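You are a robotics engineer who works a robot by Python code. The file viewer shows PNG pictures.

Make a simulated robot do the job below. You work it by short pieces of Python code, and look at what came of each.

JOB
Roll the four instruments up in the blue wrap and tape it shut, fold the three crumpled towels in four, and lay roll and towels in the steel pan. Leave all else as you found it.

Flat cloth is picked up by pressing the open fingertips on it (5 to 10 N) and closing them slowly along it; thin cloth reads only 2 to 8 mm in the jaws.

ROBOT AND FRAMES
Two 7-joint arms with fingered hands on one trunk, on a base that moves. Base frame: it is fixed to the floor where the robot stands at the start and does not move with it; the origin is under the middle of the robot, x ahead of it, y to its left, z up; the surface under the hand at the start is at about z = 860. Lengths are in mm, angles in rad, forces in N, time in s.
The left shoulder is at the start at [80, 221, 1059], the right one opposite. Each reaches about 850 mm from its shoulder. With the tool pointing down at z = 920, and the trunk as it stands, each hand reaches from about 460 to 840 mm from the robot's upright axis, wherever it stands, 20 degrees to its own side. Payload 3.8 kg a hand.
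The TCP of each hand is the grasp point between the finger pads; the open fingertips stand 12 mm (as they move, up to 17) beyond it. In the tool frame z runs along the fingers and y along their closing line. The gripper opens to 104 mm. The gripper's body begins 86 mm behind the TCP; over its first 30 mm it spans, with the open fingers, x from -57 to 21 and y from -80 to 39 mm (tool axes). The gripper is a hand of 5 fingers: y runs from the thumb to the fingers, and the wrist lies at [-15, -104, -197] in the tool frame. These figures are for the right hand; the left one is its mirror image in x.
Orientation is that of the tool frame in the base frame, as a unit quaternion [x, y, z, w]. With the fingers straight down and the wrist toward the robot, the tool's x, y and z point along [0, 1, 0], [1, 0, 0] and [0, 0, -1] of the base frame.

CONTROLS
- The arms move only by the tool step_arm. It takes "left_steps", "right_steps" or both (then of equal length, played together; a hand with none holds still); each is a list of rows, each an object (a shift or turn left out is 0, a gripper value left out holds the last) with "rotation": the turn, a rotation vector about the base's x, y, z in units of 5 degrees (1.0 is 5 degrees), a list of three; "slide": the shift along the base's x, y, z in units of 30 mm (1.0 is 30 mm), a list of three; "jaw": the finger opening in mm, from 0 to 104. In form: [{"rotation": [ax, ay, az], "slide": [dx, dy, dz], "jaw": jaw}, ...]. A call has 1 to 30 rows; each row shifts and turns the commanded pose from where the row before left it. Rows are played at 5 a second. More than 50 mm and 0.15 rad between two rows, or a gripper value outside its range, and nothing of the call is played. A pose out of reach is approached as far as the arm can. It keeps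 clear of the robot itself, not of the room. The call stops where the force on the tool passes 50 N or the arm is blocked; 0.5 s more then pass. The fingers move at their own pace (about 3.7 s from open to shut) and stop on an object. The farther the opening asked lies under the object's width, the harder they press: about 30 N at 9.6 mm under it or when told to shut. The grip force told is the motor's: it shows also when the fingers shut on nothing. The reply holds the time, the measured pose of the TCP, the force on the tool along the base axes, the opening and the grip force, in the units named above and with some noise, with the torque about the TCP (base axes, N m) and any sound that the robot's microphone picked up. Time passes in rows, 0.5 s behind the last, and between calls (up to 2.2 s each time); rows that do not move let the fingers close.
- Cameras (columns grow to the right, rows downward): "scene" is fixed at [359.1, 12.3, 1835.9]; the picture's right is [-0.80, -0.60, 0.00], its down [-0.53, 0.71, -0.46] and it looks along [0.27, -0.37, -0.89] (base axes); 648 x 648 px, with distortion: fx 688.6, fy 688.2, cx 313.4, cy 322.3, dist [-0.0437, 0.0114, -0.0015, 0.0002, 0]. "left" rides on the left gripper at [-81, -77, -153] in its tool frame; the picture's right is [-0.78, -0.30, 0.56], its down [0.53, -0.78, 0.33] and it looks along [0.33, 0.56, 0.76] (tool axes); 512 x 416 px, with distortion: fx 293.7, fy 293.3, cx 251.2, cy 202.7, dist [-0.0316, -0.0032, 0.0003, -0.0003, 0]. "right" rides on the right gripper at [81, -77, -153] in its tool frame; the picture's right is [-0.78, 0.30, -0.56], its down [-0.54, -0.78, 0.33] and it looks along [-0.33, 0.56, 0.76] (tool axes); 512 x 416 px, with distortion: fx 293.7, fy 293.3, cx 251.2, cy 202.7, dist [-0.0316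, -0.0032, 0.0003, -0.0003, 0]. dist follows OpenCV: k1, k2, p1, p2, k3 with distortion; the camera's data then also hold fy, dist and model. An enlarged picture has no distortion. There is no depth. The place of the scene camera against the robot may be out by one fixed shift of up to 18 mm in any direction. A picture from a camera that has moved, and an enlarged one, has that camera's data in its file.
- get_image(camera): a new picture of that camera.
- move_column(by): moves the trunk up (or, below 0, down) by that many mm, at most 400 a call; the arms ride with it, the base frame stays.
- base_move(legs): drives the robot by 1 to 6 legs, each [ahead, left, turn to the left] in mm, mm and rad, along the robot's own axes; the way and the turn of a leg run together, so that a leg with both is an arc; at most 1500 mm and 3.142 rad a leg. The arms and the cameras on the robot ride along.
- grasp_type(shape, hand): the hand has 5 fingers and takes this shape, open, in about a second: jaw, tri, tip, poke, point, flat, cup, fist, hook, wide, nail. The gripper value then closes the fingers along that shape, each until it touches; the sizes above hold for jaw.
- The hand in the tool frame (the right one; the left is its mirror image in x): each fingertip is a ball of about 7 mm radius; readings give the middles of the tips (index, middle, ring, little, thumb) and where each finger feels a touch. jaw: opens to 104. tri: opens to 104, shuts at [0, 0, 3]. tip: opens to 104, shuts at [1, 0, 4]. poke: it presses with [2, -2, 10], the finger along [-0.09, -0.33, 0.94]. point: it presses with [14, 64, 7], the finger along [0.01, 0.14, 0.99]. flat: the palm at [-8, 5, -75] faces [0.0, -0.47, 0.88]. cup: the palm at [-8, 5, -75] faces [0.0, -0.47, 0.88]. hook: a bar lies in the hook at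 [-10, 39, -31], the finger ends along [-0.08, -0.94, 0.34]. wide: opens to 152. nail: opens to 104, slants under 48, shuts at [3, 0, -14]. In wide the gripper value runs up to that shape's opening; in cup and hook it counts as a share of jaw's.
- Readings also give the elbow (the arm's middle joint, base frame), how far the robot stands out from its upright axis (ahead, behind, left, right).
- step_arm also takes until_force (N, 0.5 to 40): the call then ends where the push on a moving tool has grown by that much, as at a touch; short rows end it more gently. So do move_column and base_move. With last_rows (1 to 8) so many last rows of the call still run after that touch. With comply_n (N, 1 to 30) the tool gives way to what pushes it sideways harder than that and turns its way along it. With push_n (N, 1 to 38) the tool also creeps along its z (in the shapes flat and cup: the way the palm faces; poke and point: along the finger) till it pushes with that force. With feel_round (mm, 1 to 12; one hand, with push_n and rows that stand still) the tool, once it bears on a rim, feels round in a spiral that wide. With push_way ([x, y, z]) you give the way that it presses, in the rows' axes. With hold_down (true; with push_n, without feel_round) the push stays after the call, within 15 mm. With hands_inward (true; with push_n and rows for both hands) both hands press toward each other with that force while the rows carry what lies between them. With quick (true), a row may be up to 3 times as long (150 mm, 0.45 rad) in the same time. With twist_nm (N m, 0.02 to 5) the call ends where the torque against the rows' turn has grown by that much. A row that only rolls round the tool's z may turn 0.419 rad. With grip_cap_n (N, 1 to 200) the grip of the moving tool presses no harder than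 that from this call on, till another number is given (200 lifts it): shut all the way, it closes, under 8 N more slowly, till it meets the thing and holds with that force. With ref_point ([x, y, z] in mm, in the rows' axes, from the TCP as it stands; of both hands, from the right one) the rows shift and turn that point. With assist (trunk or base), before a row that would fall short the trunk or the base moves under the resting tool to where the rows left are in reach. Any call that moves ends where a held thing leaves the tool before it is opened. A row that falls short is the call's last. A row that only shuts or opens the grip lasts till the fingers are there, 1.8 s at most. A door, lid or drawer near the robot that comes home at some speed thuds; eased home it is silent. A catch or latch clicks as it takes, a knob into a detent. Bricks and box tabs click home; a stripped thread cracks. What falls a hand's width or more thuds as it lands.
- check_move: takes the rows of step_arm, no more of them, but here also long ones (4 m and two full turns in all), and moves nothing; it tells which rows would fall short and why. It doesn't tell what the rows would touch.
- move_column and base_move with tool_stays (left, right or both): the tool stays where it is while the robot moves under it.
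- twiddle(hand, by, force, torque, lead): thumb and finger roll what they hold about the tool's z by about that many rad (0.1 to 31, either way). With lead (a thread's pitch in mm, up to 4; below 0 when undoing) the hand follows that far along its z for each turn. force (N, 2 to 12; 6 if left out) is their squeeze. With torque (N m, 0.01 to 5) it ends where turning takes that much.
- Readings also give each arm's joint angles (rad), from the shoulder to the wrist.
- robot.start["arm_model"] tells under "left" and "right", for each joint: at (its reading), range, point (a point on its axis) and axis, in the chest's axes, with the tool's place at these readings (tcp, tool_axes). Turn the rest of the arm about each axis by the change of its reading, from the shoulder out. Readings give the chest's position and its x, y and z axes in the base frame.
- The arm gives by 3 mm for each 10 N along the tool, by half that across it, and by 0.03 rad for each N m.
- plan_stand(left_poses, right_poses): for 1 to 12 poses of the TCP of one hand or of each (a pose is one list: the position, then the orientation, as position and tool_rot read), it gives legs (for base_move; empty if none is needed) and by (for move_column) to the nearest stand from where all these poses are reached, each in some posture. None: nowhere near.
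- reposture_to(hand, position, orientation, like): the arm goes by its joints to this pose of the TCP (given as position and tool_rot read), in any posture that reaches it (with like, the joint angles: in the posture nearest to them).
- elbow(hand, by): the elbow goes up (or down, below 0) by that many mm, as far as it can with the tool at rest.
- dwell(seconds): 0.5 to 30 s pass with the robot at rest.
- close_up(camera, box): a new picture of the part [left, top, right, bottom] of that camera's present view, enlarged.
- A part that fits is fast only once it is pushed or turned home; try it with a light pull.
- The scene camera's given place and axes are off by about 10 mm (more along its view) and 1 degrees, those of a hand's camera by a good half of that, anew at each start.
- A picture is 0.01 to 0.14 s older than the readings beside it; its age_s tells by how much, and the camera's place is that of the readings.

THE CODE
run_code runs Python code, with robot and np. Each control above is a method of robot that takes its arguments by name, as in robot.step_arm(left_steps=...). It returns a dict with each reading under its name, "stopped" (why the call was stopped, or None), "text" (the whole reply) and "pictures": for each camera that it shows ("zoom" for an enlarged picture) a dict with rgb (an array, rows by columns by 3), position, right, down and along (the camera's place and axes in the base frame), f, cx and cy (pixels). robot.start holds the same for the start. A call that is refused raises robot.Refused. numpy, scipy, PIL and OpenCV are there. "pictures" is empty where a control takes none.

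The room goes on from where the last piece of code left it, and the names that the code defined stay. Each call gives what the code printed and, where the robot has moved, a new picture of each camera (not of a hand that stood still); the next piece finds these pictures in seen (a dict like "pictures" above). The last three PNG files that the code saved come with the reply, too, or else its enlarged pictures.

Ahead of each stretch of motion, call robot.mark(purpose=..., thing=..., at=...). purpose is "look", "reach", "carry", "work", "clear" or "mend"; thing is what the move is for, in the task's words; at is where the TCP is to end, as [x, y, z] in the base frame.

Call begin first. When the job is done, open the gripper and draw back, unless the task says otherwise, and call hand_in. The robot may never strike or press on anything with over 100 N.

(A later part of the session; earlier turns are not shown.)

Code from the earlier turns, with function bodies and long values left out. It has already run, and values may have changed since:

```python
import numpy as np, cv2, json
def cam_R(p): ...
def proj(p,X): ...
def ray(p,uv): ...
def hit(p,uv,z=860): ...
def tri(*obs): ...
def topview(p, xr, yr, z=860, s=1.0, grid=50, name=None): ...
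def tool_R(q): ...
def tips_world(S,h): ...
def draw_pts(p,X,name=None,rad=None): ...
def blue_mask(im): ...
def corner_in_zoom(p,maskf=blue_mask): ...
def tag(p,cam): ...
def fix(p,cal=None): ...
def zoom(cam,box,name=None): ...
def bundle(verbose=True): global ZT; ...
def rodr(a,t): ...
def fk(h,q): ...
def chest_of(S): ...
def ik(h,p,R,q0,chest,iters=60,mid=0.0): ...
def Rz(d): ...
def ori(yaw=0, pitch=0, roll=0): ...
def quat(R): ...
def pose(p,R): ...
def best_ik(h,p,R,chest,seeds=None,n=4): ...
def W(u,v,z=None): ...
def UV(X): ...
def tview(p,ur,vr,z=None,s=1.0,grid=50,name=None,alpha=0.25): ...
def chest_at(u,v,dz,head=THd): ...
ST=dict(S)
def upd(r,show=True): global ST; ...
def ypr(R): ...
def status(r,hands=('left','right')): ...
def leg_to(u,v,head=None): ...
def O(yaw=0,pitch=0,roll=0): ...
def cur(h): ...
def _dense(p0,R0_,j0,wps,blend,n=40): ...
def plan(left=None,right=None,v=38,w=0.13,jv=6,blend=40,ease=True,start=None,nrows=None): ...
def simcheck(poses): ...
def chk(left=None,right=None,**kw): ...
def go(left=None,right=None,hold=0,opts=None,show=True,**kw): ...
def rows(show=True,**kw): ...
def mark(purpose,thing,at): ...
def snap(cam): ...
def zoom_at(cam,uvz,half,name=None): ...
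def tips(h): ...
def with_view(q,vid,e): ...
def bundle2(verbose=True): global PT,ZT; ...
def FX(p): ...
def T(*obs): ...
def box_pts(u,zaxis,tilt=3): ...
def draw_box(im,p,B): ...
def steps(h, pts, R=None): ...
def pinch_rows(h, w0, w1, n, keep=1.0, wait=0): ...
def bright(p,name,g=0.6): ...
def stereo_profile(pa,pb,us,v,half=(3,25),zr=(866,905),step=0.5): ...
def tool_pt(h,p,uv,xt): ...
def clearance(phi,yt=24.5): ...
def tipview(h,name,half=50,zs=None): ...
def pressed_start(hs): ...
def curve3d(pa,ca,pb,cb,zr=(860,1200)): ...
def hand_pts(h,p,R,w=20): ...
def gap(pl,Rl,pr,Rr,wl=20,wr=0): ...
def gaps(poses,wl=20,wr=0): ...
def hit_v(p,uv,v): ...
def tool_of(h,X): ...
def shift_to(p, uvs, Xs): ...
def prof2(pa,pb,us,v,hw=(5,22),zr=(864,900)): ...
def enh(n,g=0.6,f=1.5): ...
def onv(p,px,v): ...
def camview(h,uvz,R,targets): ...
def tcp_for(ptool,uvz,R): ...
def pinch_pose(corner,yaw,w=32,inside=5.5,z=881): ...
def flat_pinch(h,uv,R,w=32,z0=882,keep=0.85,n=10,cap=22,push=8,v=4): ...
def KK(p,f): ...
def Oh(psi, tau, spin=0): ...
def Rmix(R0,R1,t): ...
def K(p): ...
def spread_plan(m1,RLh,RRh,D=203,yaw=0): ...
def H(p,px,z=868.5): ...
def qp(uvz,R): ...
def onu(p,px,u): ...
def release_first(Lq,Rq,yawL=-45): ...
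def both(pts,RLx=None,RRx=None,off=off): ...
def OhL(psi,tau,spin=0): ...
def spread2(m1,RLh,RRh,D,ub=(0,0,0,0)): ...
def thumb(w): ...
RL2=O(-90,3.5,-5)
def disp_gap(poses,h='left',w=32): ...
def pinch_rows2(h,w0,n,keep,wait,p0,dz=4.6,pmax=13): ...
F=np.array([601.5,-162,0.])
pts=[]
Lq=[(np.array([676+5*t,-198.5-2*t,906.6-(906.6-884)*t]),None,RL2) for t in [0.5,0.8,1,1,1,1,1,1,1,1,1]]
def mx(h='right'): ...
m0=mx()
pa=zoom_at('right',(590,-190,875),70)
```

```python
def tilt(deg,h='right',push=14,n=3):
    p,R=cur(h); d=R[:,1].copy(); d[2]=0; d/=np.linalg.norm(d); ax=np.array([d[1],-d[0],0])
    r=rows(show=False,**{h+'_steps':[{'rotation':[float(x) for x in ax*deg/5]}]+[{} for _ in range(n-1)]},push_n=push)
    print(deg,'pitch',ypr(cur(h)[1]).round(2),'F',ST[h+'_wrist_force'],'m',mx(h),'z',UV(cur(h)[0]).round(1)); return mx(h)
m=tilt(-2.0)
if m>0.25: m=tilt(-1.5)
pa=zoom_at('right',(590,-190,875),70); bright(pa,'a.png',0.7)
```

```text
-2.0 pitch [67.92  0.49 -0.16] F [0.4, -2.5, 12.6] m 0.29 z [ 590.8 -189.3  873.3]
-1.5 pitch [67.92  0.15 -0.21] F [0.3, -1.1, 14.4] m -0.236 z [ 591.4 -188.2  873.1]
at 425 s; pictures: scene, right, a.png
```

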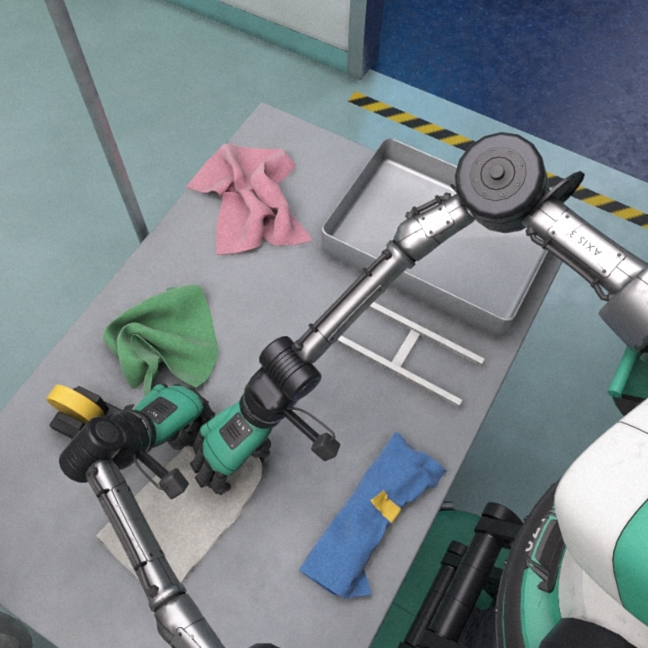

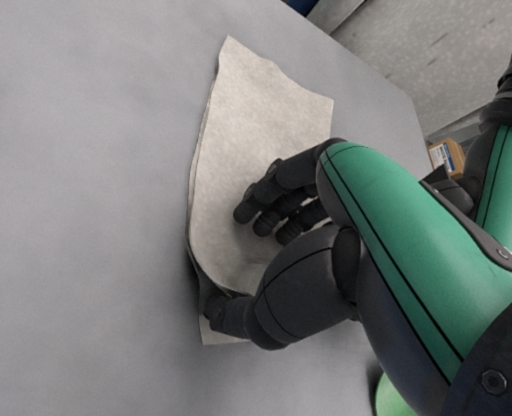

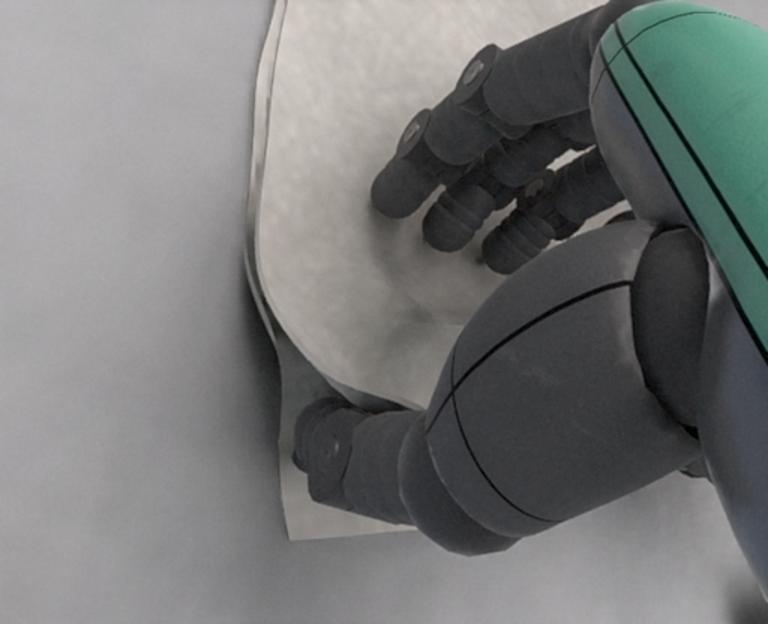

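```python
def close_rows(h,w0,w1,n,keep,dp=0.0,first=0.0):
    p,R=cur(h); d=R[:,1].copy(); d[2]=0; d/=np.linalg.norm(d); ax=np.array([d[1],-d[0],0]); out=[]
    if first: out.append({'rotation':[float(x) for x in ax*first/5]})
    for w in np.linspace(w0,w1,n+1)[1:]:
        out.append({'slide':[float(x) for x in d*keep*(w0-w1)/n/2/30],'rotation':[float(x) for x in ax*dp/n/5],'jaw':float(max(w,0))})
    return out
r=rows(right_steps=close_rows('right',48,24,6,0.95,dp=0.6,first=0.9),push_n=14,grip_cap_n=24)
print('m',mx(),tips('right'))
pa=zoom_at('right',(595,-180,875),60); bright(pa,'a.png',0.7)
```

```text
t 426.9 stopped: None
  right uvz [ 595.4 -176.1  872.4] ypr [67.9  0.9 -0.1] F [0.5, 0.7, 19.3] w 23.0 gf 0.2 q [ 1.7   0.37 -2.14  1.61  1.58 -0.36  0.05]
  extra {"right joints allow a turn about the tool's z of": [0.0, 0.0]}
m 0.106 [[ 596.5 -158.   870. ]
 [ 612.8 -164.2  869.9]
 [ 628.6 -168.8  872.8]
 [ 642.4 -172.3  885. ]
 [ 590.4 -191.   870.2]]
at 427 s; pictures: scene, right, a.png
```

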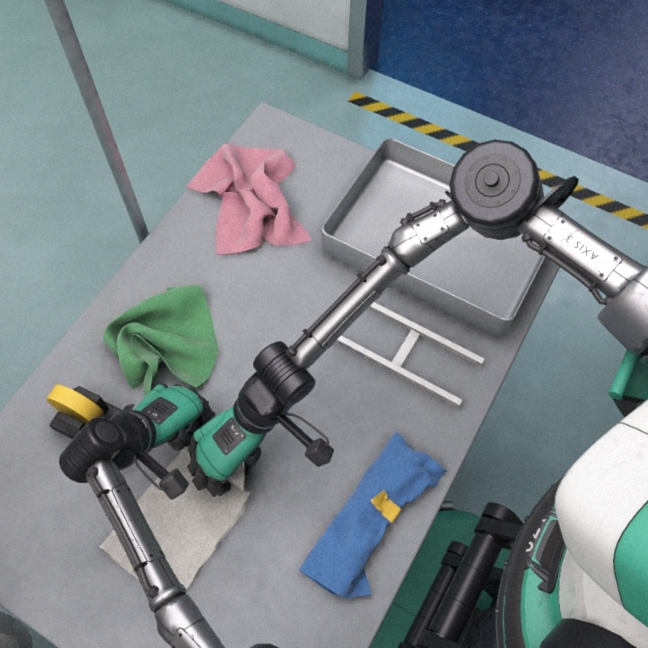

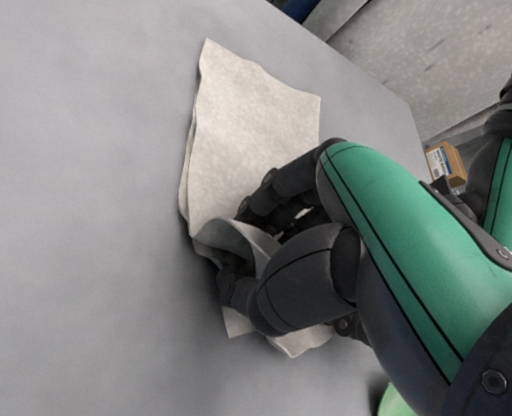

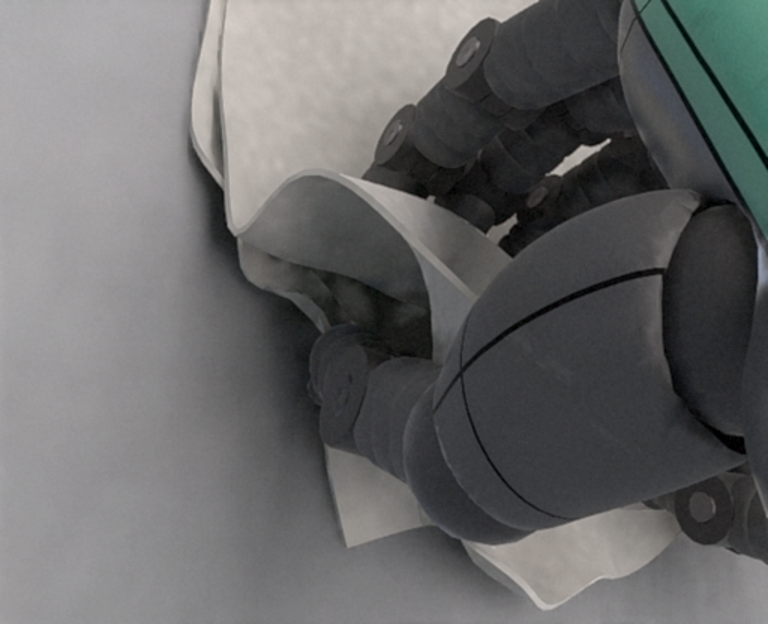

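```python
print([H(pa,K(p)).tolist() for p in [(347,546),(325,450),(322,325),(290,298),(250,283),(238,245),(190,130),(420,525),(545,608)]])
pq=zoom('right',[175,205,295,302.5]); bright(pq,'a.png',0.45)
pc=zoom_at('scene',(580,-185,875),55); bright(pc,'c.png',0.7)
```

```text
[[591.2, -221.9], [586.2, -205.8], [584.8, -183.0], [577.7, -178.6], [569.3, -176.8], [566.4, -169.9], [555.0, -149.0], [607.3, -218.7], [637.7, -234.4]]
at 428 s; pictures: a.png, c.png
```

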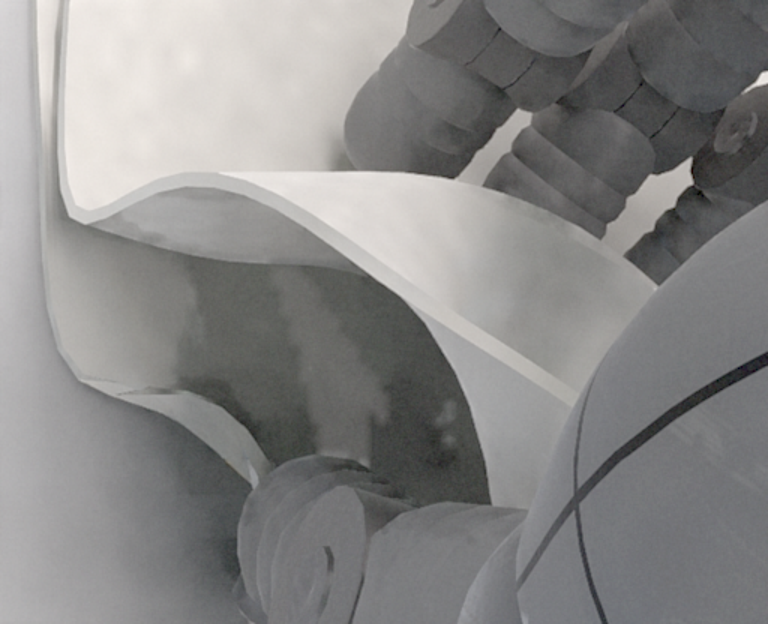

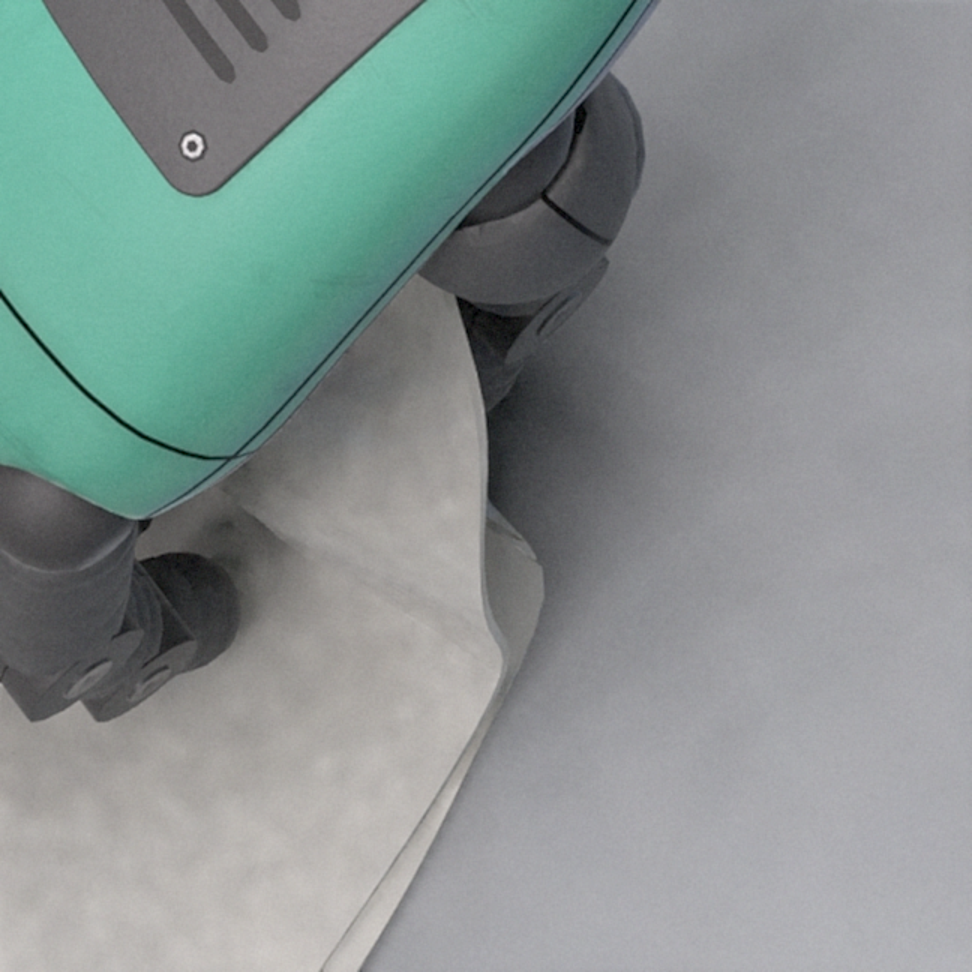

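```python
r=rows(right_steps=[{},{}]+close_rows('right',24,0,8,0.8,dp=3.0)+[{}],push_n=8,grip_cap_n=24)
print('m',mx(),tips('right'))
pa=zoom_at('right',(598,-175,875),50); bright(pa,'a.png',0.5)
pc=zoom_at('scene',(585,-180,875),55); bright(pc,'c.png',0.7)
```

```text
t 430.5 stopped: None
  right uvz [ 598.  -169.2  872.3] ypr [67.8  4.   0.1] F [-1.0, -0.8, 7.8] w 4.7 gf 24.7 q [ 1.68  0.38 -2.13  1.61  1.55 -0.31  0.07]
  extra {"right joints allow a turn about the tool's z of": [0.0, 0.0]}
m -0.055 [[ 598.7 -159.3  870. ]
 [ 610.9 -166.1  869.9]
 [ 626.3 -175.2  872.8]
 [ 639.5 -179.7  884.5]
 [ 598.8 -174.5  872.5]]
at 430 s; pictures: scene, right, a.png, c.png
```

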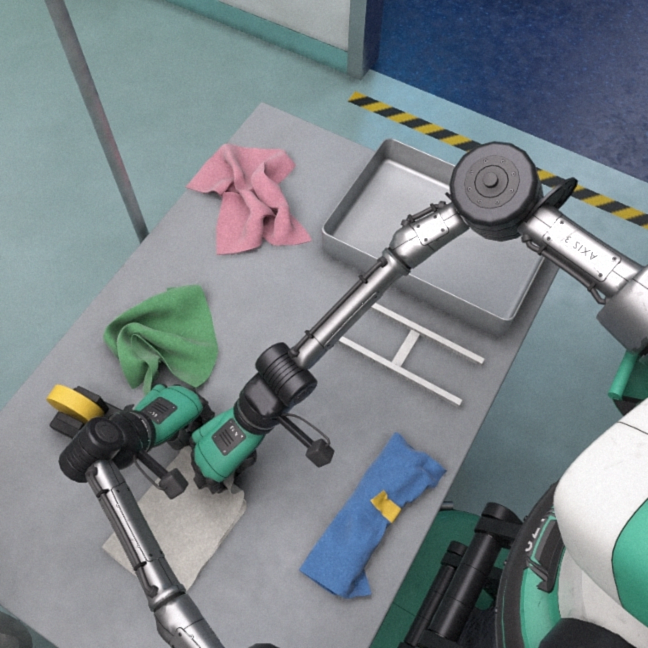

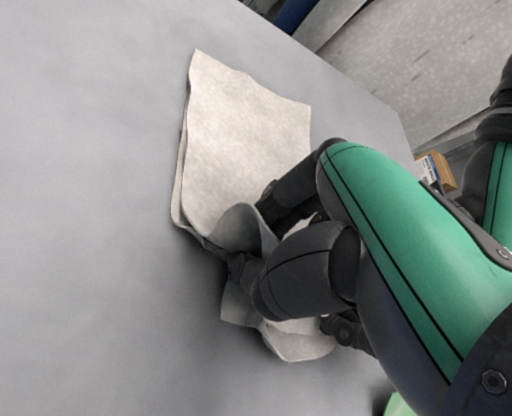

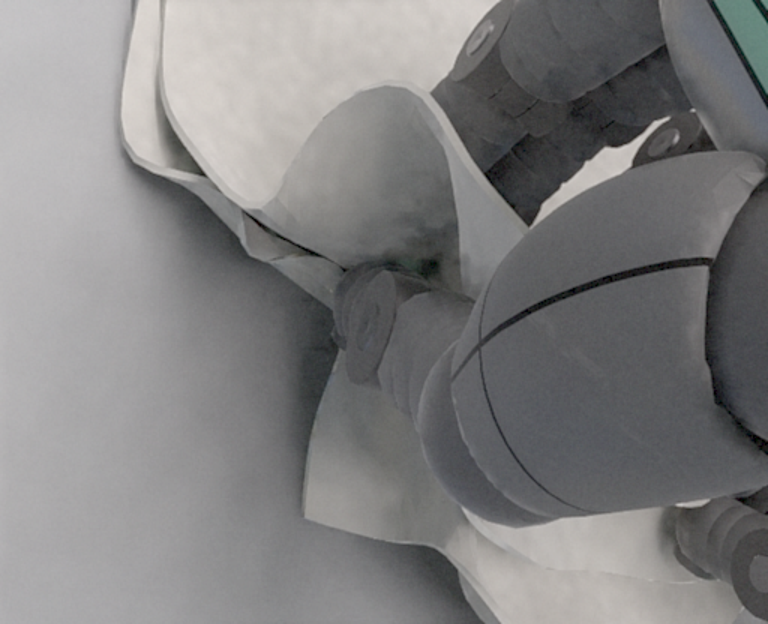

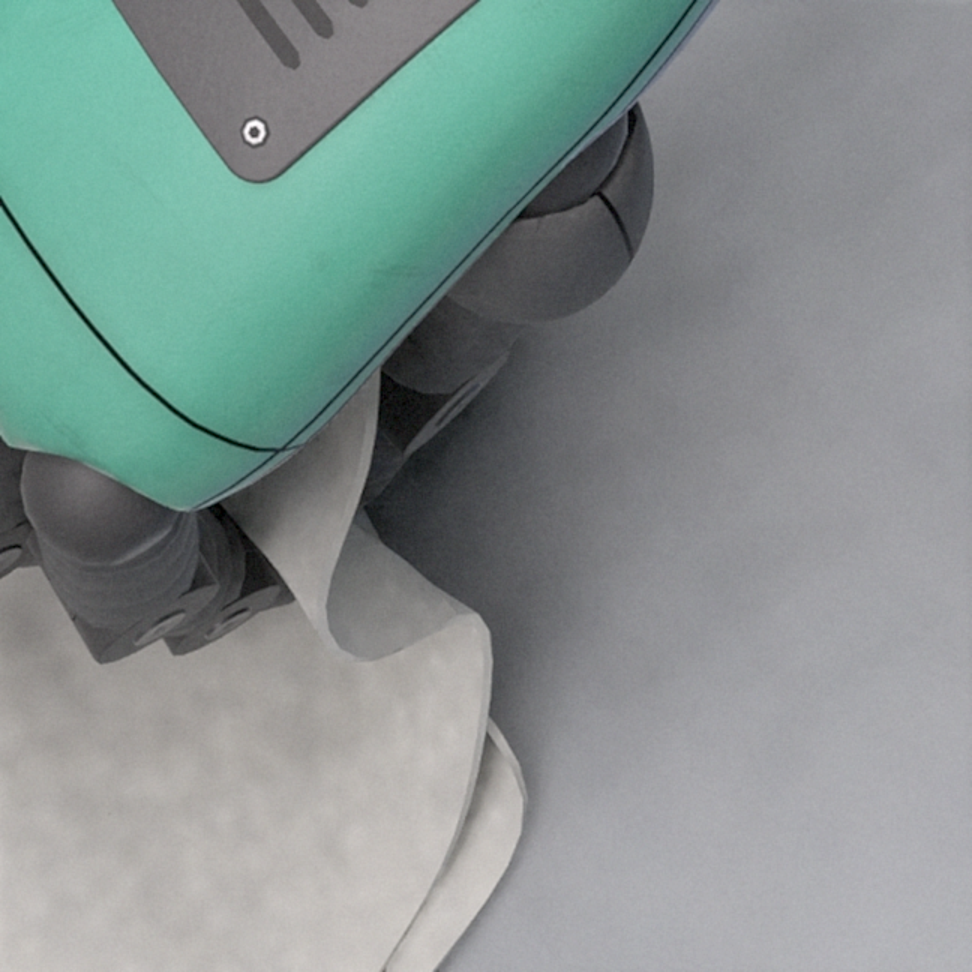

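```python
RRc=cur('right')[1]; RG=O(92,102)
Lc=UV(cur('left')[0]); print(Lc)
wr=[((595,-178,882),O(68,8),20),((590,-196,900),O(70,16),28),((596,-250,935),O(76,42),32),((615,-268,1020),O(85,76),38),((630,-262,1098),RG,42)]
wl=[(Lc+[0,0,0.5],RL2,None),(Lc+[1,0,2],RL2,None),((676,-182,945),RL2,None),((670,-168,1070),RL2,None),((668.5,-165.5,1180),RL2,None)]
st=pressed_start(['right'])
out,poses=plan(wl,wr,v=30,w=0.14,blend=20,start=st); print(gaps(poses,4,30)); print([round(UV(p+Rr.as_matrix()@np.array([-15,-104,-197]))[2]) for p,Rr in zip(*poses['right'])]); print(disp_gap(poses,w=4))
chk(wl,wr,v=30,w=0.14,blend=20,start=st)
```

```text
[ 680.15916432 -200.2352646   884.        ]
[12, 11, 10, 10, 11, 17, 19, 16, 17, 22, 31, 39, 49, 60, 70, 75, 80, 84, 86]
[1058, 1059, 1060, 1061, 1063, 1062, 1055, 1042, 1028, 1014, 1002, 993, 982, 973, 965, 960, 957, 955, 955]
[7, 7, 7, 8, 8, 9, 15, 23, 27, 26, 27, 37, 58, 82, 108, 135, 162, 190, 204]
 sim left err 0.0 margin 0.37 q [ 1.57  0.43 -1.    1.1   1.87 -1.64 -0.8 ] elbow [ 434.   90. 1234.]
 sim right err 0.0 margin 0.33 q [ 0.56 -0.07  0.05  1.05  2.34 -1.61 -1.55] elbow [ 324. -433.  992.]
 rows 18
every row is in reach
left fingertips at the last pose, as now bent (base frame): [[676.0, -120.0, 1177.0], [693.0, -112.0, 1176.0], [709.0, -108.0, 1176.0], [724.0, -108.0, 1188.0], [680.0, -105.0, 1179.0]]
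right fingertips at the last pose, as now bent (base frame): [[647.0, -208.0, 1107.0], [661.0, -206.0, 1106.0], [678.0, -206.0, 1102.0], [694.0, -216.0, 1102.0], [652.0, -207.0, 1093.0]]
at 430 s; pictures: scene
```

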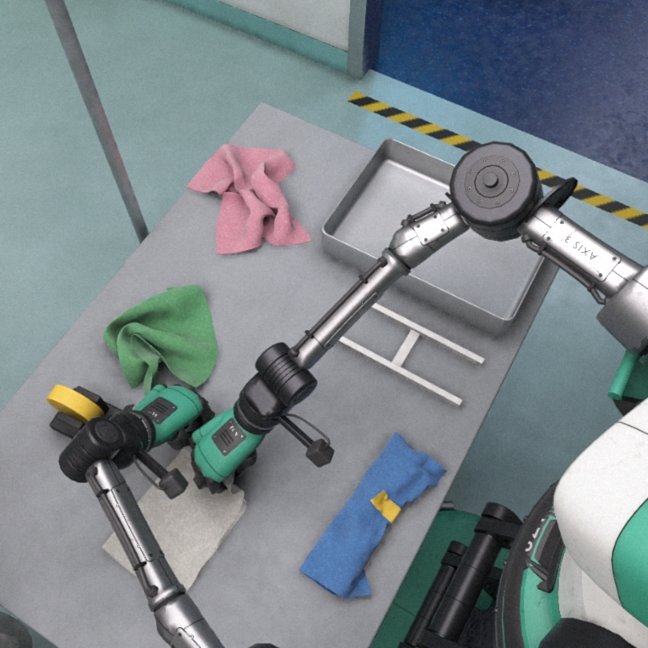

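```python
r=go(None,[((596,-171,900),O(68,6),None)],v=9,start=pressed_start(['right']))
pa=zoom_at('right',(598,-180,885),65); bright(pa,'a.png',0.6)
```

```text
t 432.0 stopped: None
  right uvz [ 596.4 -172.9  898.7] ypr [67.8  5.5 -0.1] F [0.0, -0.1, -0.3] w 1.2 gf 24.0 q [ 1.72  0.44 -2.11  1.68  1.53 -0.32  0.09]
  extra {"right joints allow a turn about the tool's z of": [0.0, 0.0]}
at 432 s; pictures: scene, right, a.png
```

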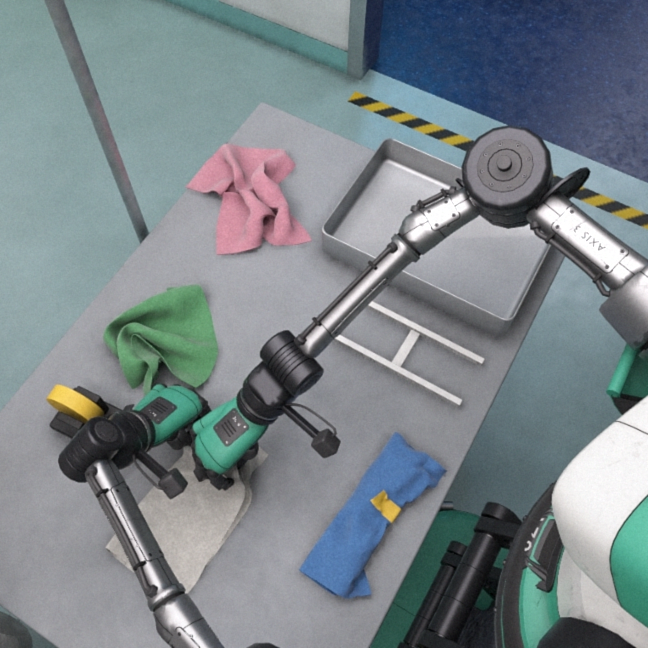

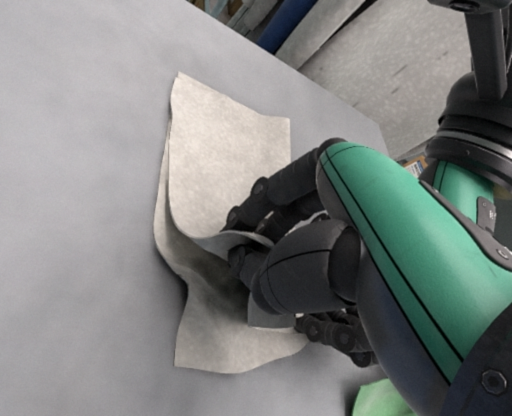

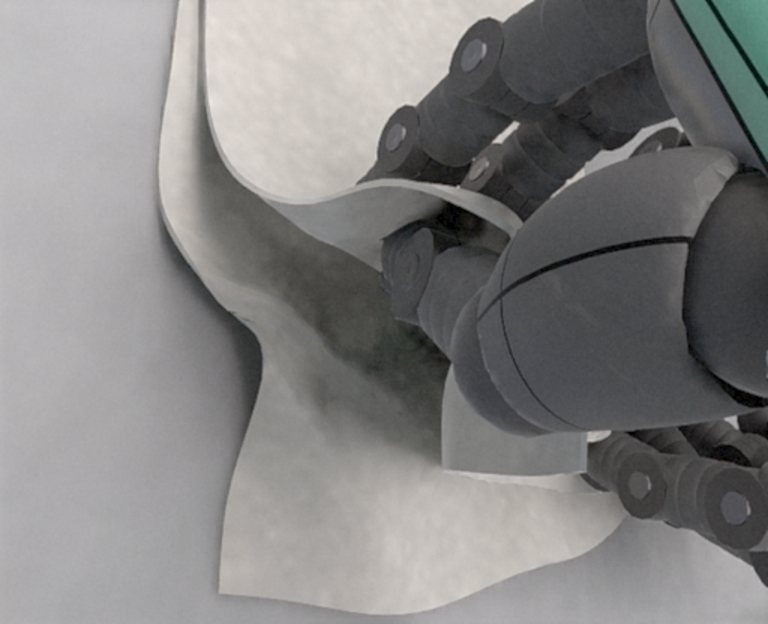

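```python
pc=zoom_at('scene',(575,-185,875),60); bright(pc,'c.png',0.7)
pq=zoom('right',[130,230,280,352]); bright(pq,'a.png',0.6)
print(UV(fix(pq)['position']))
```

```text
[ 495.87777976 -225.17376813 1042.973913  ]
at 432 s; pictures: c.png, a.png
```

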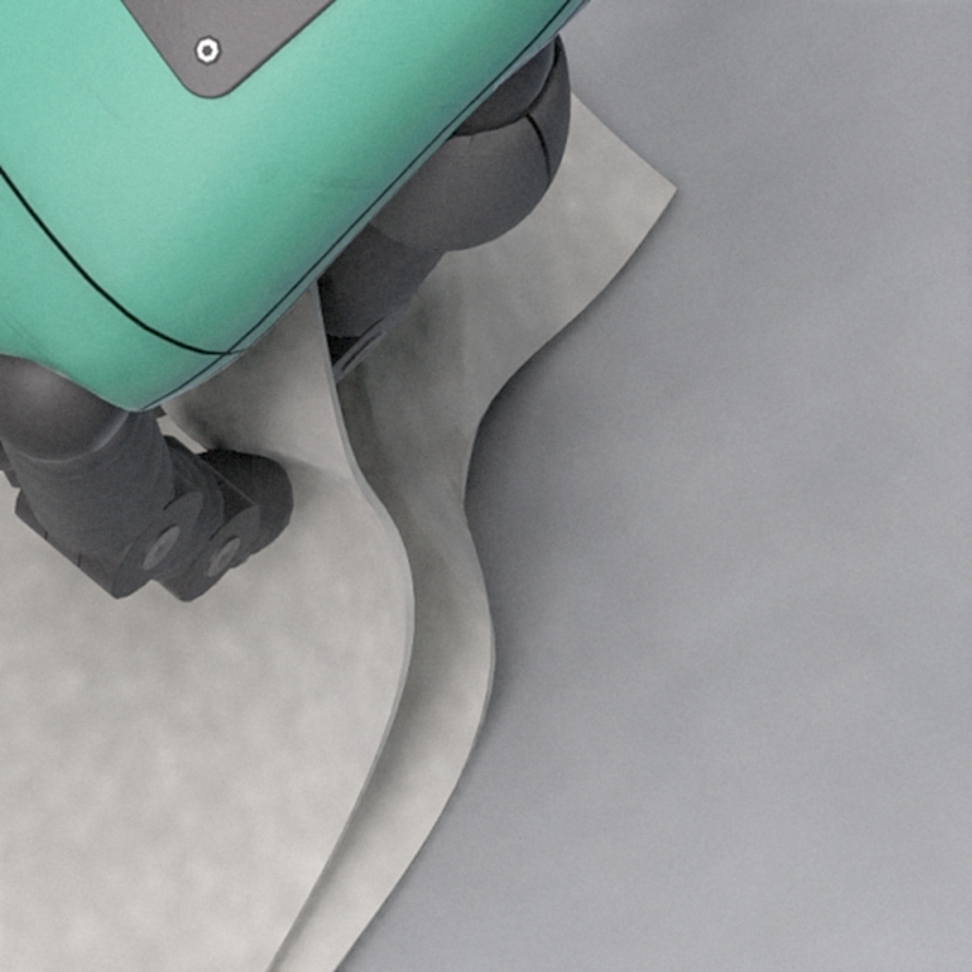

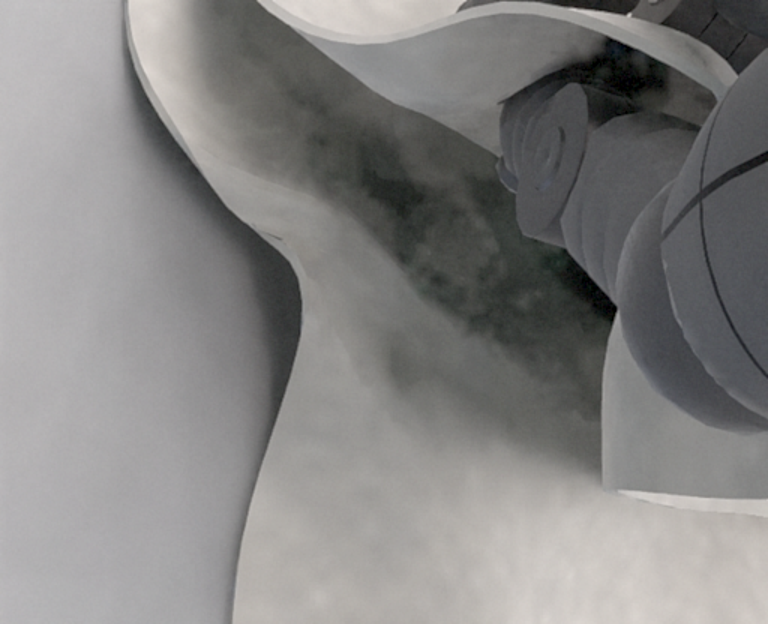

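```python
edge_c=[(676,188),(640,245),(600,295),(540,350),(500,392),(478,430),(467,480),(466,515),(482,570),(494,640),(490,700),(465,770),(420,850)]
print(curve3d(pq,[K(p) for p in [(233,610),(242,530),(262,460),(285,385),(301,320),(296,270),(270,240),(230,210),(180,140),(135,60)]],pc,[K(p) for p in edge_c],(855,900)))
print(T((pa,K((219,594))),(pc,K((676,188)))))
```

```text
[[ 576.6 -222.6  855.    17.8]
 [ 577.2 -213.8  855.    21. ]
 [ 579.4 -205.8  855.    20.7]
 [ 582.1 -196.6  855.    12.6]
 [ 581.9 -189.2  859.5    0.3]
 [ 578.6 -184.   864.5    0.2]
 [ 575.1 -180.3  864.     0.3]
 [ 570.9 -176.1  860.5    0.6]
 [ 564.3 -167.   858.5    0.4]
 [ 558.5 -155.8  855.    16.8]]
(array([ 579.4, -233.2,  851.8]), array([1.9, 1.9]))
at 432 s; pictures: none, as the robot has not moved
```

```python
wr=[((592,-181,898),O(68,9),22),((588,-205,906),O(70,18),30),((594,-252,938),O(76,42),32),((615,-268,1020),O(85,76),38),((630,-262,1098),RG,42)]
mark('mend','white towel',(630,-262,1098))
r=go(wl,wr,v=30,w=0.14,blend=20,hold=3)
pa=zoom_at('right',(640,-205,1085),85); bright(pa,'a.png',0.75)
pc=zoom_at('scene',(645,-185,1090),110); bright(pc,'c.png',0.9)
print(tips('right'))
```

```text
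t 436.3 stopped: None
  left uvz [ 668.6 -165.9 1180.4] ypr [-90.1   3.6  -5. ] F [0.0, 0.2, -0.5] w 3.5 gf 24.1 q [ 1.44  0.33 -0.71  1.1   1.63 -1.78 -0.77]
  right uvz [ 629.6 -261.9 1097.9] ypr [ -88.7   77.8 -179.1] F [-0.9, -1.1, -1.7] w 41.0 gf 0.0 q [ 0.58  0.15 -0.31  1.06  2.72 -1.5  -1.72]
  extra {'left_mean force': [-0.04, 0.39, -0.35], 'right_mean force': [-0.91, -0.97, -1.54], "left joints allow a turn about the tool's z of": [0.524, -3.316], "right joints allow a turn about the tool's z of": [4.712, -0.698]}
[[ 624.  -263.5 1126.2]
 [ 640.7 -263.1 1126.6]
 [ 657.  -265.4 1125.4]
 [ 672.5 -278.9 1124.5]
 [ 629.3 -252.6 1069.1]]
at 437 s; pictures: scene, right, left, a.png, c.png
```

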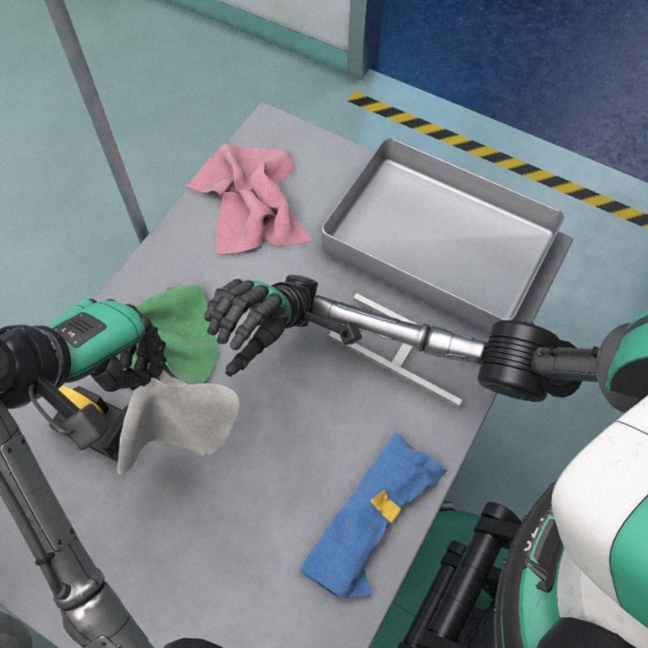

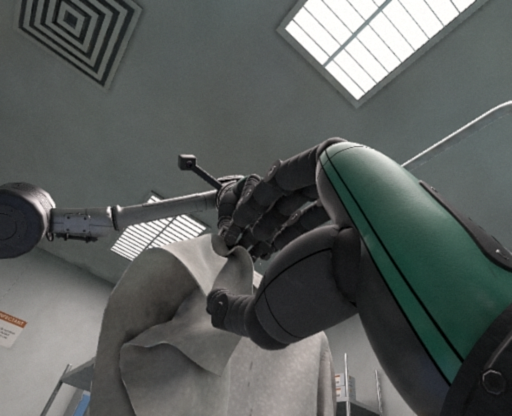

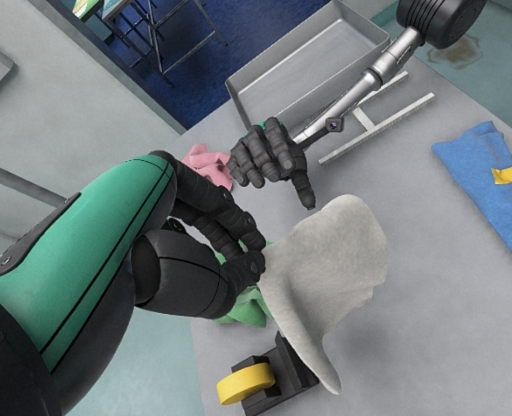

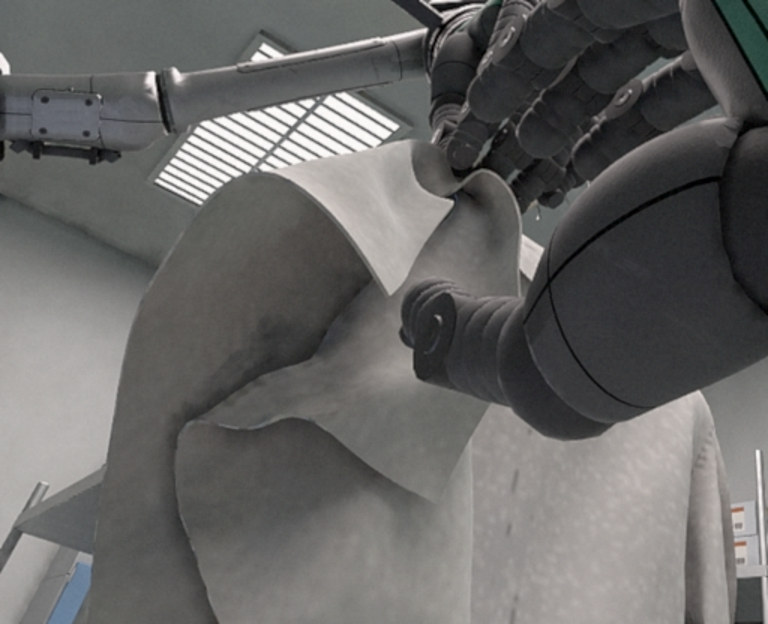

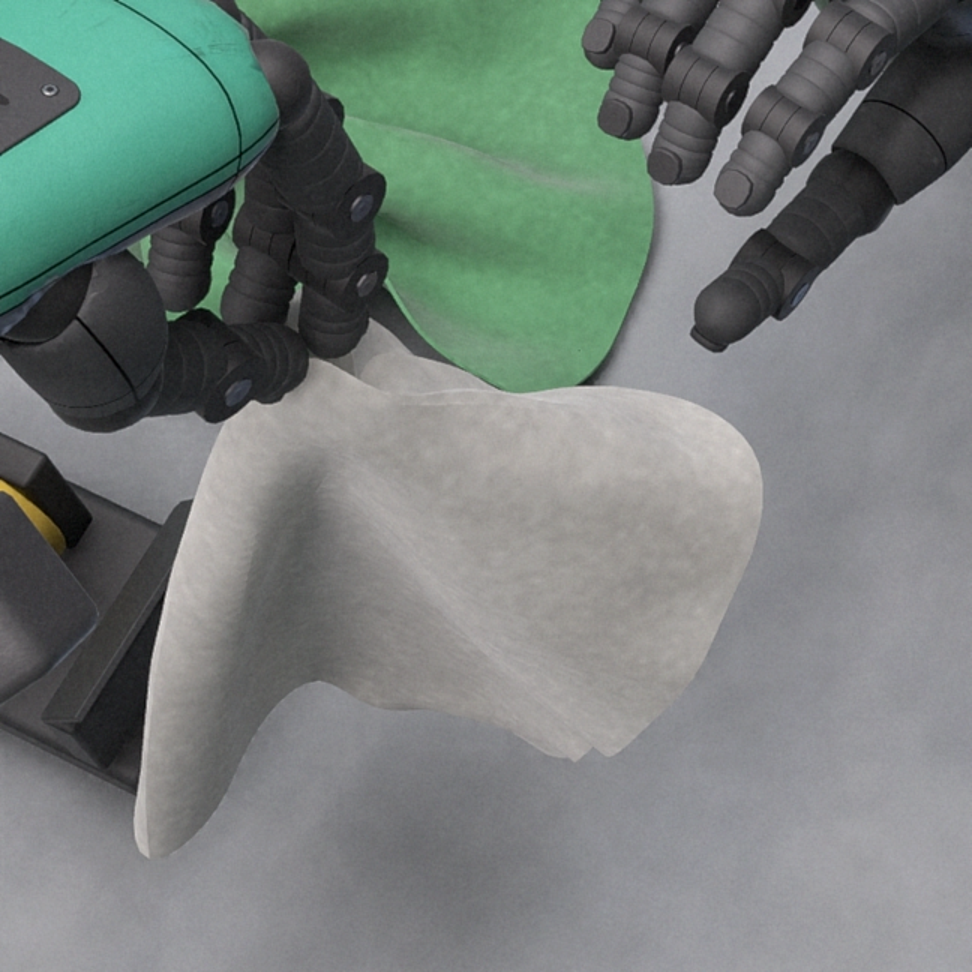

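```python
pa1=pa
edge_c=[(530,391),(580,386),(640,389),(700,406),(745,440),(762,490),(755,560),(730,620),(690,690),(645,735),(612,755)]
print(curve3d(pa,[K(p) for p in [(390,295),(370,265),(340,222),(305,190),(270,174),(235,180),(200,210),(165,262),(135,320),(115,400)]],pc,[K(p) for p in edge_c],(1020,1160)))
P0=W(668.6,-172,1177); f_=fix(pa)
for nm,px in [('Tc',(390,295)),('Bc',(437,502)),('B1',(375,465)),('B2',(305,418)),('B3',(190,422)),('Bs',(490,405))]:
    print(nm,[(np.round(UV(f_['position']+ray(f_,K(px))*d)).tolist(),round(np.linalg.norm(f_['position']+ray(f_,K(px))*d-P0))) for d in (205,220,235,250,265)])
print(T((pa,K((428,305))),(pc,K((725,312)))),tips('right')[4])
```

```text
[[ 629.3 -223.5 1086.     0.5]
 [ 621.4 -223.3 1091.     0.5]
 [ 609.4 -223.2 1098.     0.3]
 [ 597.9 -220.6 1103.     0.2]
 [ 588.6 -214.3 1106.     0.4]
 [ 582.2 -205.5 1104.5    0.5]
 [ 579.1 -194.8 1097.5    0.3]
 [ 579.3 -179.1 1087.     0.4]
 [ 580.8 -171.4 1072.5    5.7]
 [ 586.1 -175.1 1052.     7.4]]
Tc [([628.0, -226.0, 1085.0], 114), ([633.0, -213.0, 1091.0], 102), ([638.0, -201.0, 1098.0], 90), ([643.0, -188.0, 1104.0], 79), ([648.0, -176.0, 1111.0], 70)]
Bc [([657.0, -224.0, 1045.0], 142), ([664.0, -211.0, 1049.0], 134), ([671.0, -198.0, 1052.0], 127), ([678.0, -185.0, 1056.0], 122), ([685.0, -173.0, 1060.0], 118)]
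B1 [([642.0, -217.0, 1049.0], 138), ([648.0, -204.0, 1053.0], 130), ([653.0, -191.0, 1057.0], 122), ([659.0, -178.0, 1061.0], 117), ([665.0, -164.0, 1065.0], 113)]
B2 [([623.0, -212.0, 1054.0], 137), ([628.0, -198.0, 1059.0], 128), ([632.0, -184.0, 1063.0], 121), ([637.0, -171.0, 1067.0], 115), ([641.0, -157.0, 1071.0], 110)]
B3 [([600.0, -204.0, 1046.0], 151), ([603.0, -189.0, 1050.0], 144), ([606.0, -175.0, 1054.0], 138), ([609.0, -161.0, 1057.0], 134), ([611.0, -147.0, 1061.0], 132)]
Bs [([660.0, -233.0, 1067.0], 126), ([667.0, -221.0, 1072.0], 116), ([674.0, -209.0, 1078.0], 106), ([682.0, -197.0, 1083.0], 98), ([689.0, -185.0, 1088.0], 92)]
(array([ 627.9, -252.9, 1073.3]), array([0.6, 0.6])) [ 629.3 -252.6 1069.1]
at 437 s; pictures: none, as the robot has not moved
```

```python
pb=zoom_at('left',(500,-480,880),140); bright(pb,'b.png',0.9)
pc=zoom_at('scene',(500,-480,880),140); bright(pc,'c.png',0.9)
print(UV(fix(pb)['position']),UV(fix(pc)['position']))
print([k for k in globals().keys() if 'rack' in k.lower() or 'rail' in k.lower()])
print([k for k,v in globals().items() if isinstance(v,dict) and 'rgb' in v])
```

```text
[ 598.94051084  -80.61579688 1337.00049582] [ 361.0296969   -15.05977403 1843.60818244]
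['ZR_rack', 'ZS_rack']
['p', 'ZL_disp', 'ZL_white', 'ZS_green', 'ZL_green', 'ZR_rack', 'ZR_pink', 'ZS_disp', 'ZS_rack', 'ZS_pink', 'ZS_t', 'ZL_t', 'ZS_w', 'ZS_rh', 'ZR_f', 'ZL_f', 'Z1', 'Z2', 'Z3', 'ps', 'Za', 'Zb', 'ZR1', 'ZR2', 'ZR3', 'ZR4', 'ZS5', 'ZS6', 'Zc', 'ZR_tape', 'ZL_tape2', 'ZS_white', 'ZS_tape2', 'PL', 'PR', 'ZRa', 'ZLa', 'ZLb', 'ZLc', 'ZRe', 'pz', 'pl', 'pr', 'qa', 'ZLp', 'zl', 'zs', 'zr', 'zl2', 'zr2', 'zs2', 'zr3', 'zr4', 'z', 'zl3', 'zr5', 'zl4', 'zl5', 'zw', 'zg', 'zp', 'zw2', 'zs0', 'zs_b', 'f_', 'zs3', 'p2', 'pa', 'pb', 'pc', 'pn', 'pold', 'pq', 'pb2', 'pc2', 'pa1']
at 439 s; pictures: b.png, c.png
```

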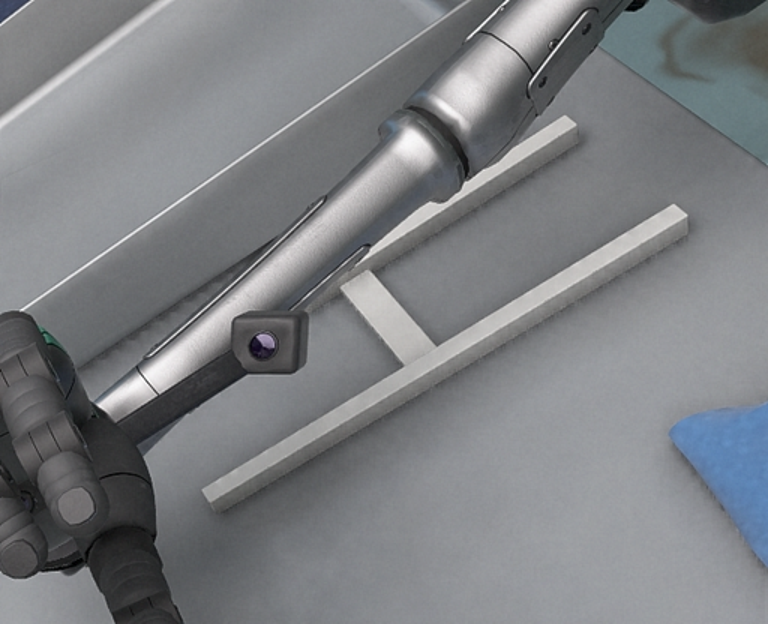

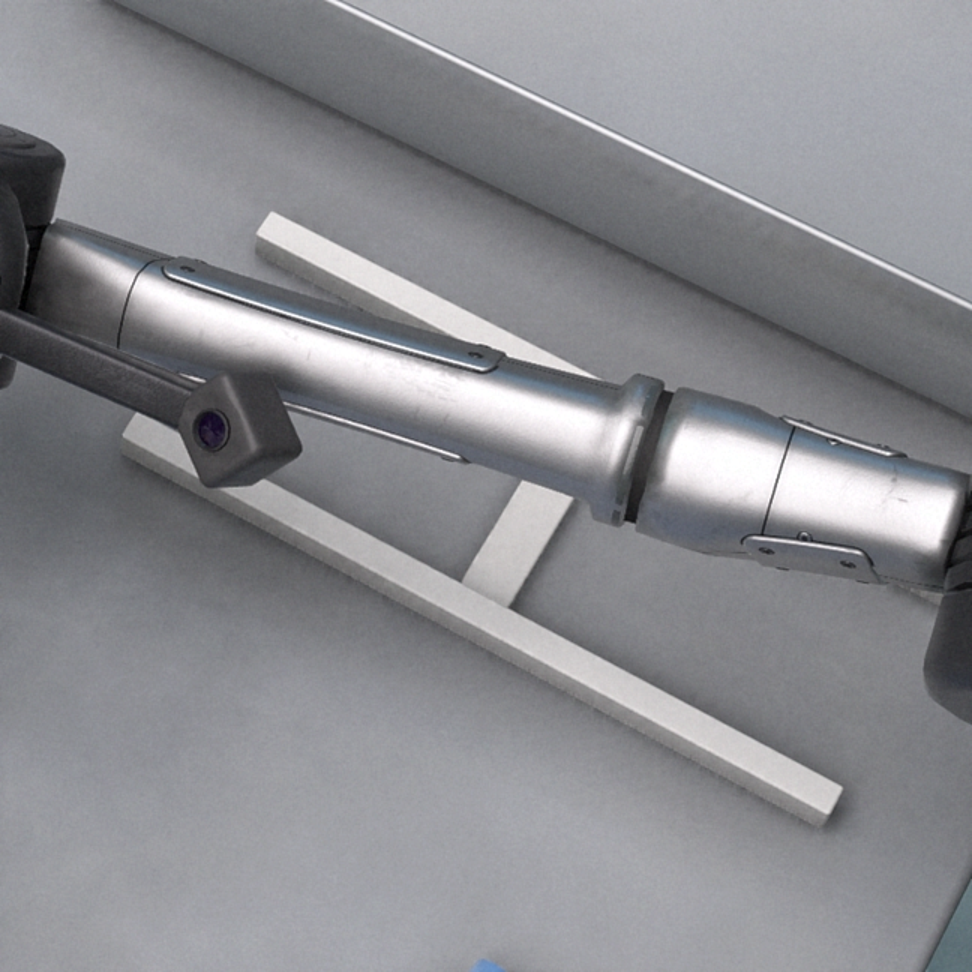

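```python
def height_of(p,top,bot):
    B=hit(fix(p),K(bot),866.5); zs=np.arange(866.5,900,0.25)
    e=[np.linalg.norm(proj(fix(p),np.r_[B[:2],z])-np.array(K(top))) for z in zs]; i=int(np.argmin(e)); return UV(B).round(1),zs[i]-866.5,round(e[i],1)
print(height_of(pb,(688,216),(688,233)),height_of(pb,(211,503),(217,514)),height_of(pc,(829,814),(823,828)),height_of(pc,(122,436),(124,454)))
print(H(pc,K((843,790)),877),H(pc,K((829,814)),877),H(pc,K((122,436)),877),H(pc,K((272,212)),877),H(pc,K((257,234)),877))
```

```text
(array([ 380.7, -438.8,  866.5]), np.float64(10.25), np.float64(0.5)) (array([ 606.3, -441. ,  866.5]), np.float64(9.75), np.float64(0.6)) (array([ 371.1, -440.9,  866.5]), np.float64(10.5), np.float64(0.6)) (array([ 598. , -440.7,  866.5]), np.float64(11.75), np.float64(1.7))
[ 371.1 -449.3] [ 371.4 -440.9] [ 599.  -440.9] [ 598.7 -529.3] [ 598.8 -520.3]
at 439 s; pictures: none, as the robot has not moved
```

```python
def reach(h,uvz,R,ch):
    sc,q,pts=best_ik(h,W(*uvz),R,ch,seeds=[np.array(ST[h+'_joint angles'])],n=3)
    wr_=W(*uvz)+R@np.array([-15 if h=='right' else 15,-104,-197]); sh=pts[1]
    return (round(float(sc),2),int(np.linalg.norm(wr_-sh)))
print(UV(chest_of(ST)[0]),UV(chest_at(132,-232,160)[0]))
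for (bu,bv,dz) in [(132,-232,160),(132,-232,60),(132,-205,100),(90,-150,100)]:
    ch=chest_at(bu,bv,dz)
    for u0 in (450,490):
        P=[('left',(u0,143,1135),O(-25,16,3)),('right',(u0,-80,1135),O(30,16,-4)),('left',(u0+15,143,886),O(-30,32,3)),('right',(u0+15,-80,886),O(40,33,-3)),('left',(u0+10,150,872),O(-55,50,0)),('right',(u0+124,100,877),O(75,2,0)),('right',(u0+124,100,877),O(55,2,0))]
        print((bu,bv,dz),u0,[reach(h,p,R_,ch) for h,p,R_ in P])
```

```text
[ 119.91434728 -231.00854815 1235.8       ] [ 172.6 -232.3 1228.5]
(132, -232, 160) 450 [(0.02, 257), (0.26, 322), (0.36, 348), (0.36, 348), (0.59, 479), (0.02, 582), (0.02, 570)]
(132, -232, 160) 490 [(0.09, 275), (0.32, 338), (0.41, 360), (0.42, 362), (0.7, 492), (-27.66, 607), (-10.81, 593)]
(132, -232, 60) 450 [(0.19, 302), (0.41, 360), (0.16, 295), (0.16, 294), (0.55, 423), (0.06, 565), (0.05, 552)]
(132, -232, 60) 490 [(0.25, 318), (0.46, 373), (0.22, 309), (0.22, 311), (0.62, 438), (0.0, 590), (0.01, 576)]
(132, -205, 100) 450 [(0.04, 260), (0.25, 319), (0.15, 292), (0.15, 292), (0.54, 423), (0.16, 549), (0.15, 535)]
(132, -205, 100) 490 [(0.1, 278), (0.31, 334), (0.21, 307), (0.21, 309), (0.61, 437), (0.11, 575), (0.12, 560)]
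(90, -150, 100) 450 [(-7.57, 243), (0.15, 293), (0.07, 269), (0.09, 275), (0.57, 400), (0.31, 538), (0.31, 520)]
(90, -150, 100) 490 [(0.07, 269), (0.24, 315), (0.15, 291), (0.17, 298), (0.66, 419), (0.25, 568), (0.28, 548)]
at 439 s; pictures: none, as the robot has not moved
```

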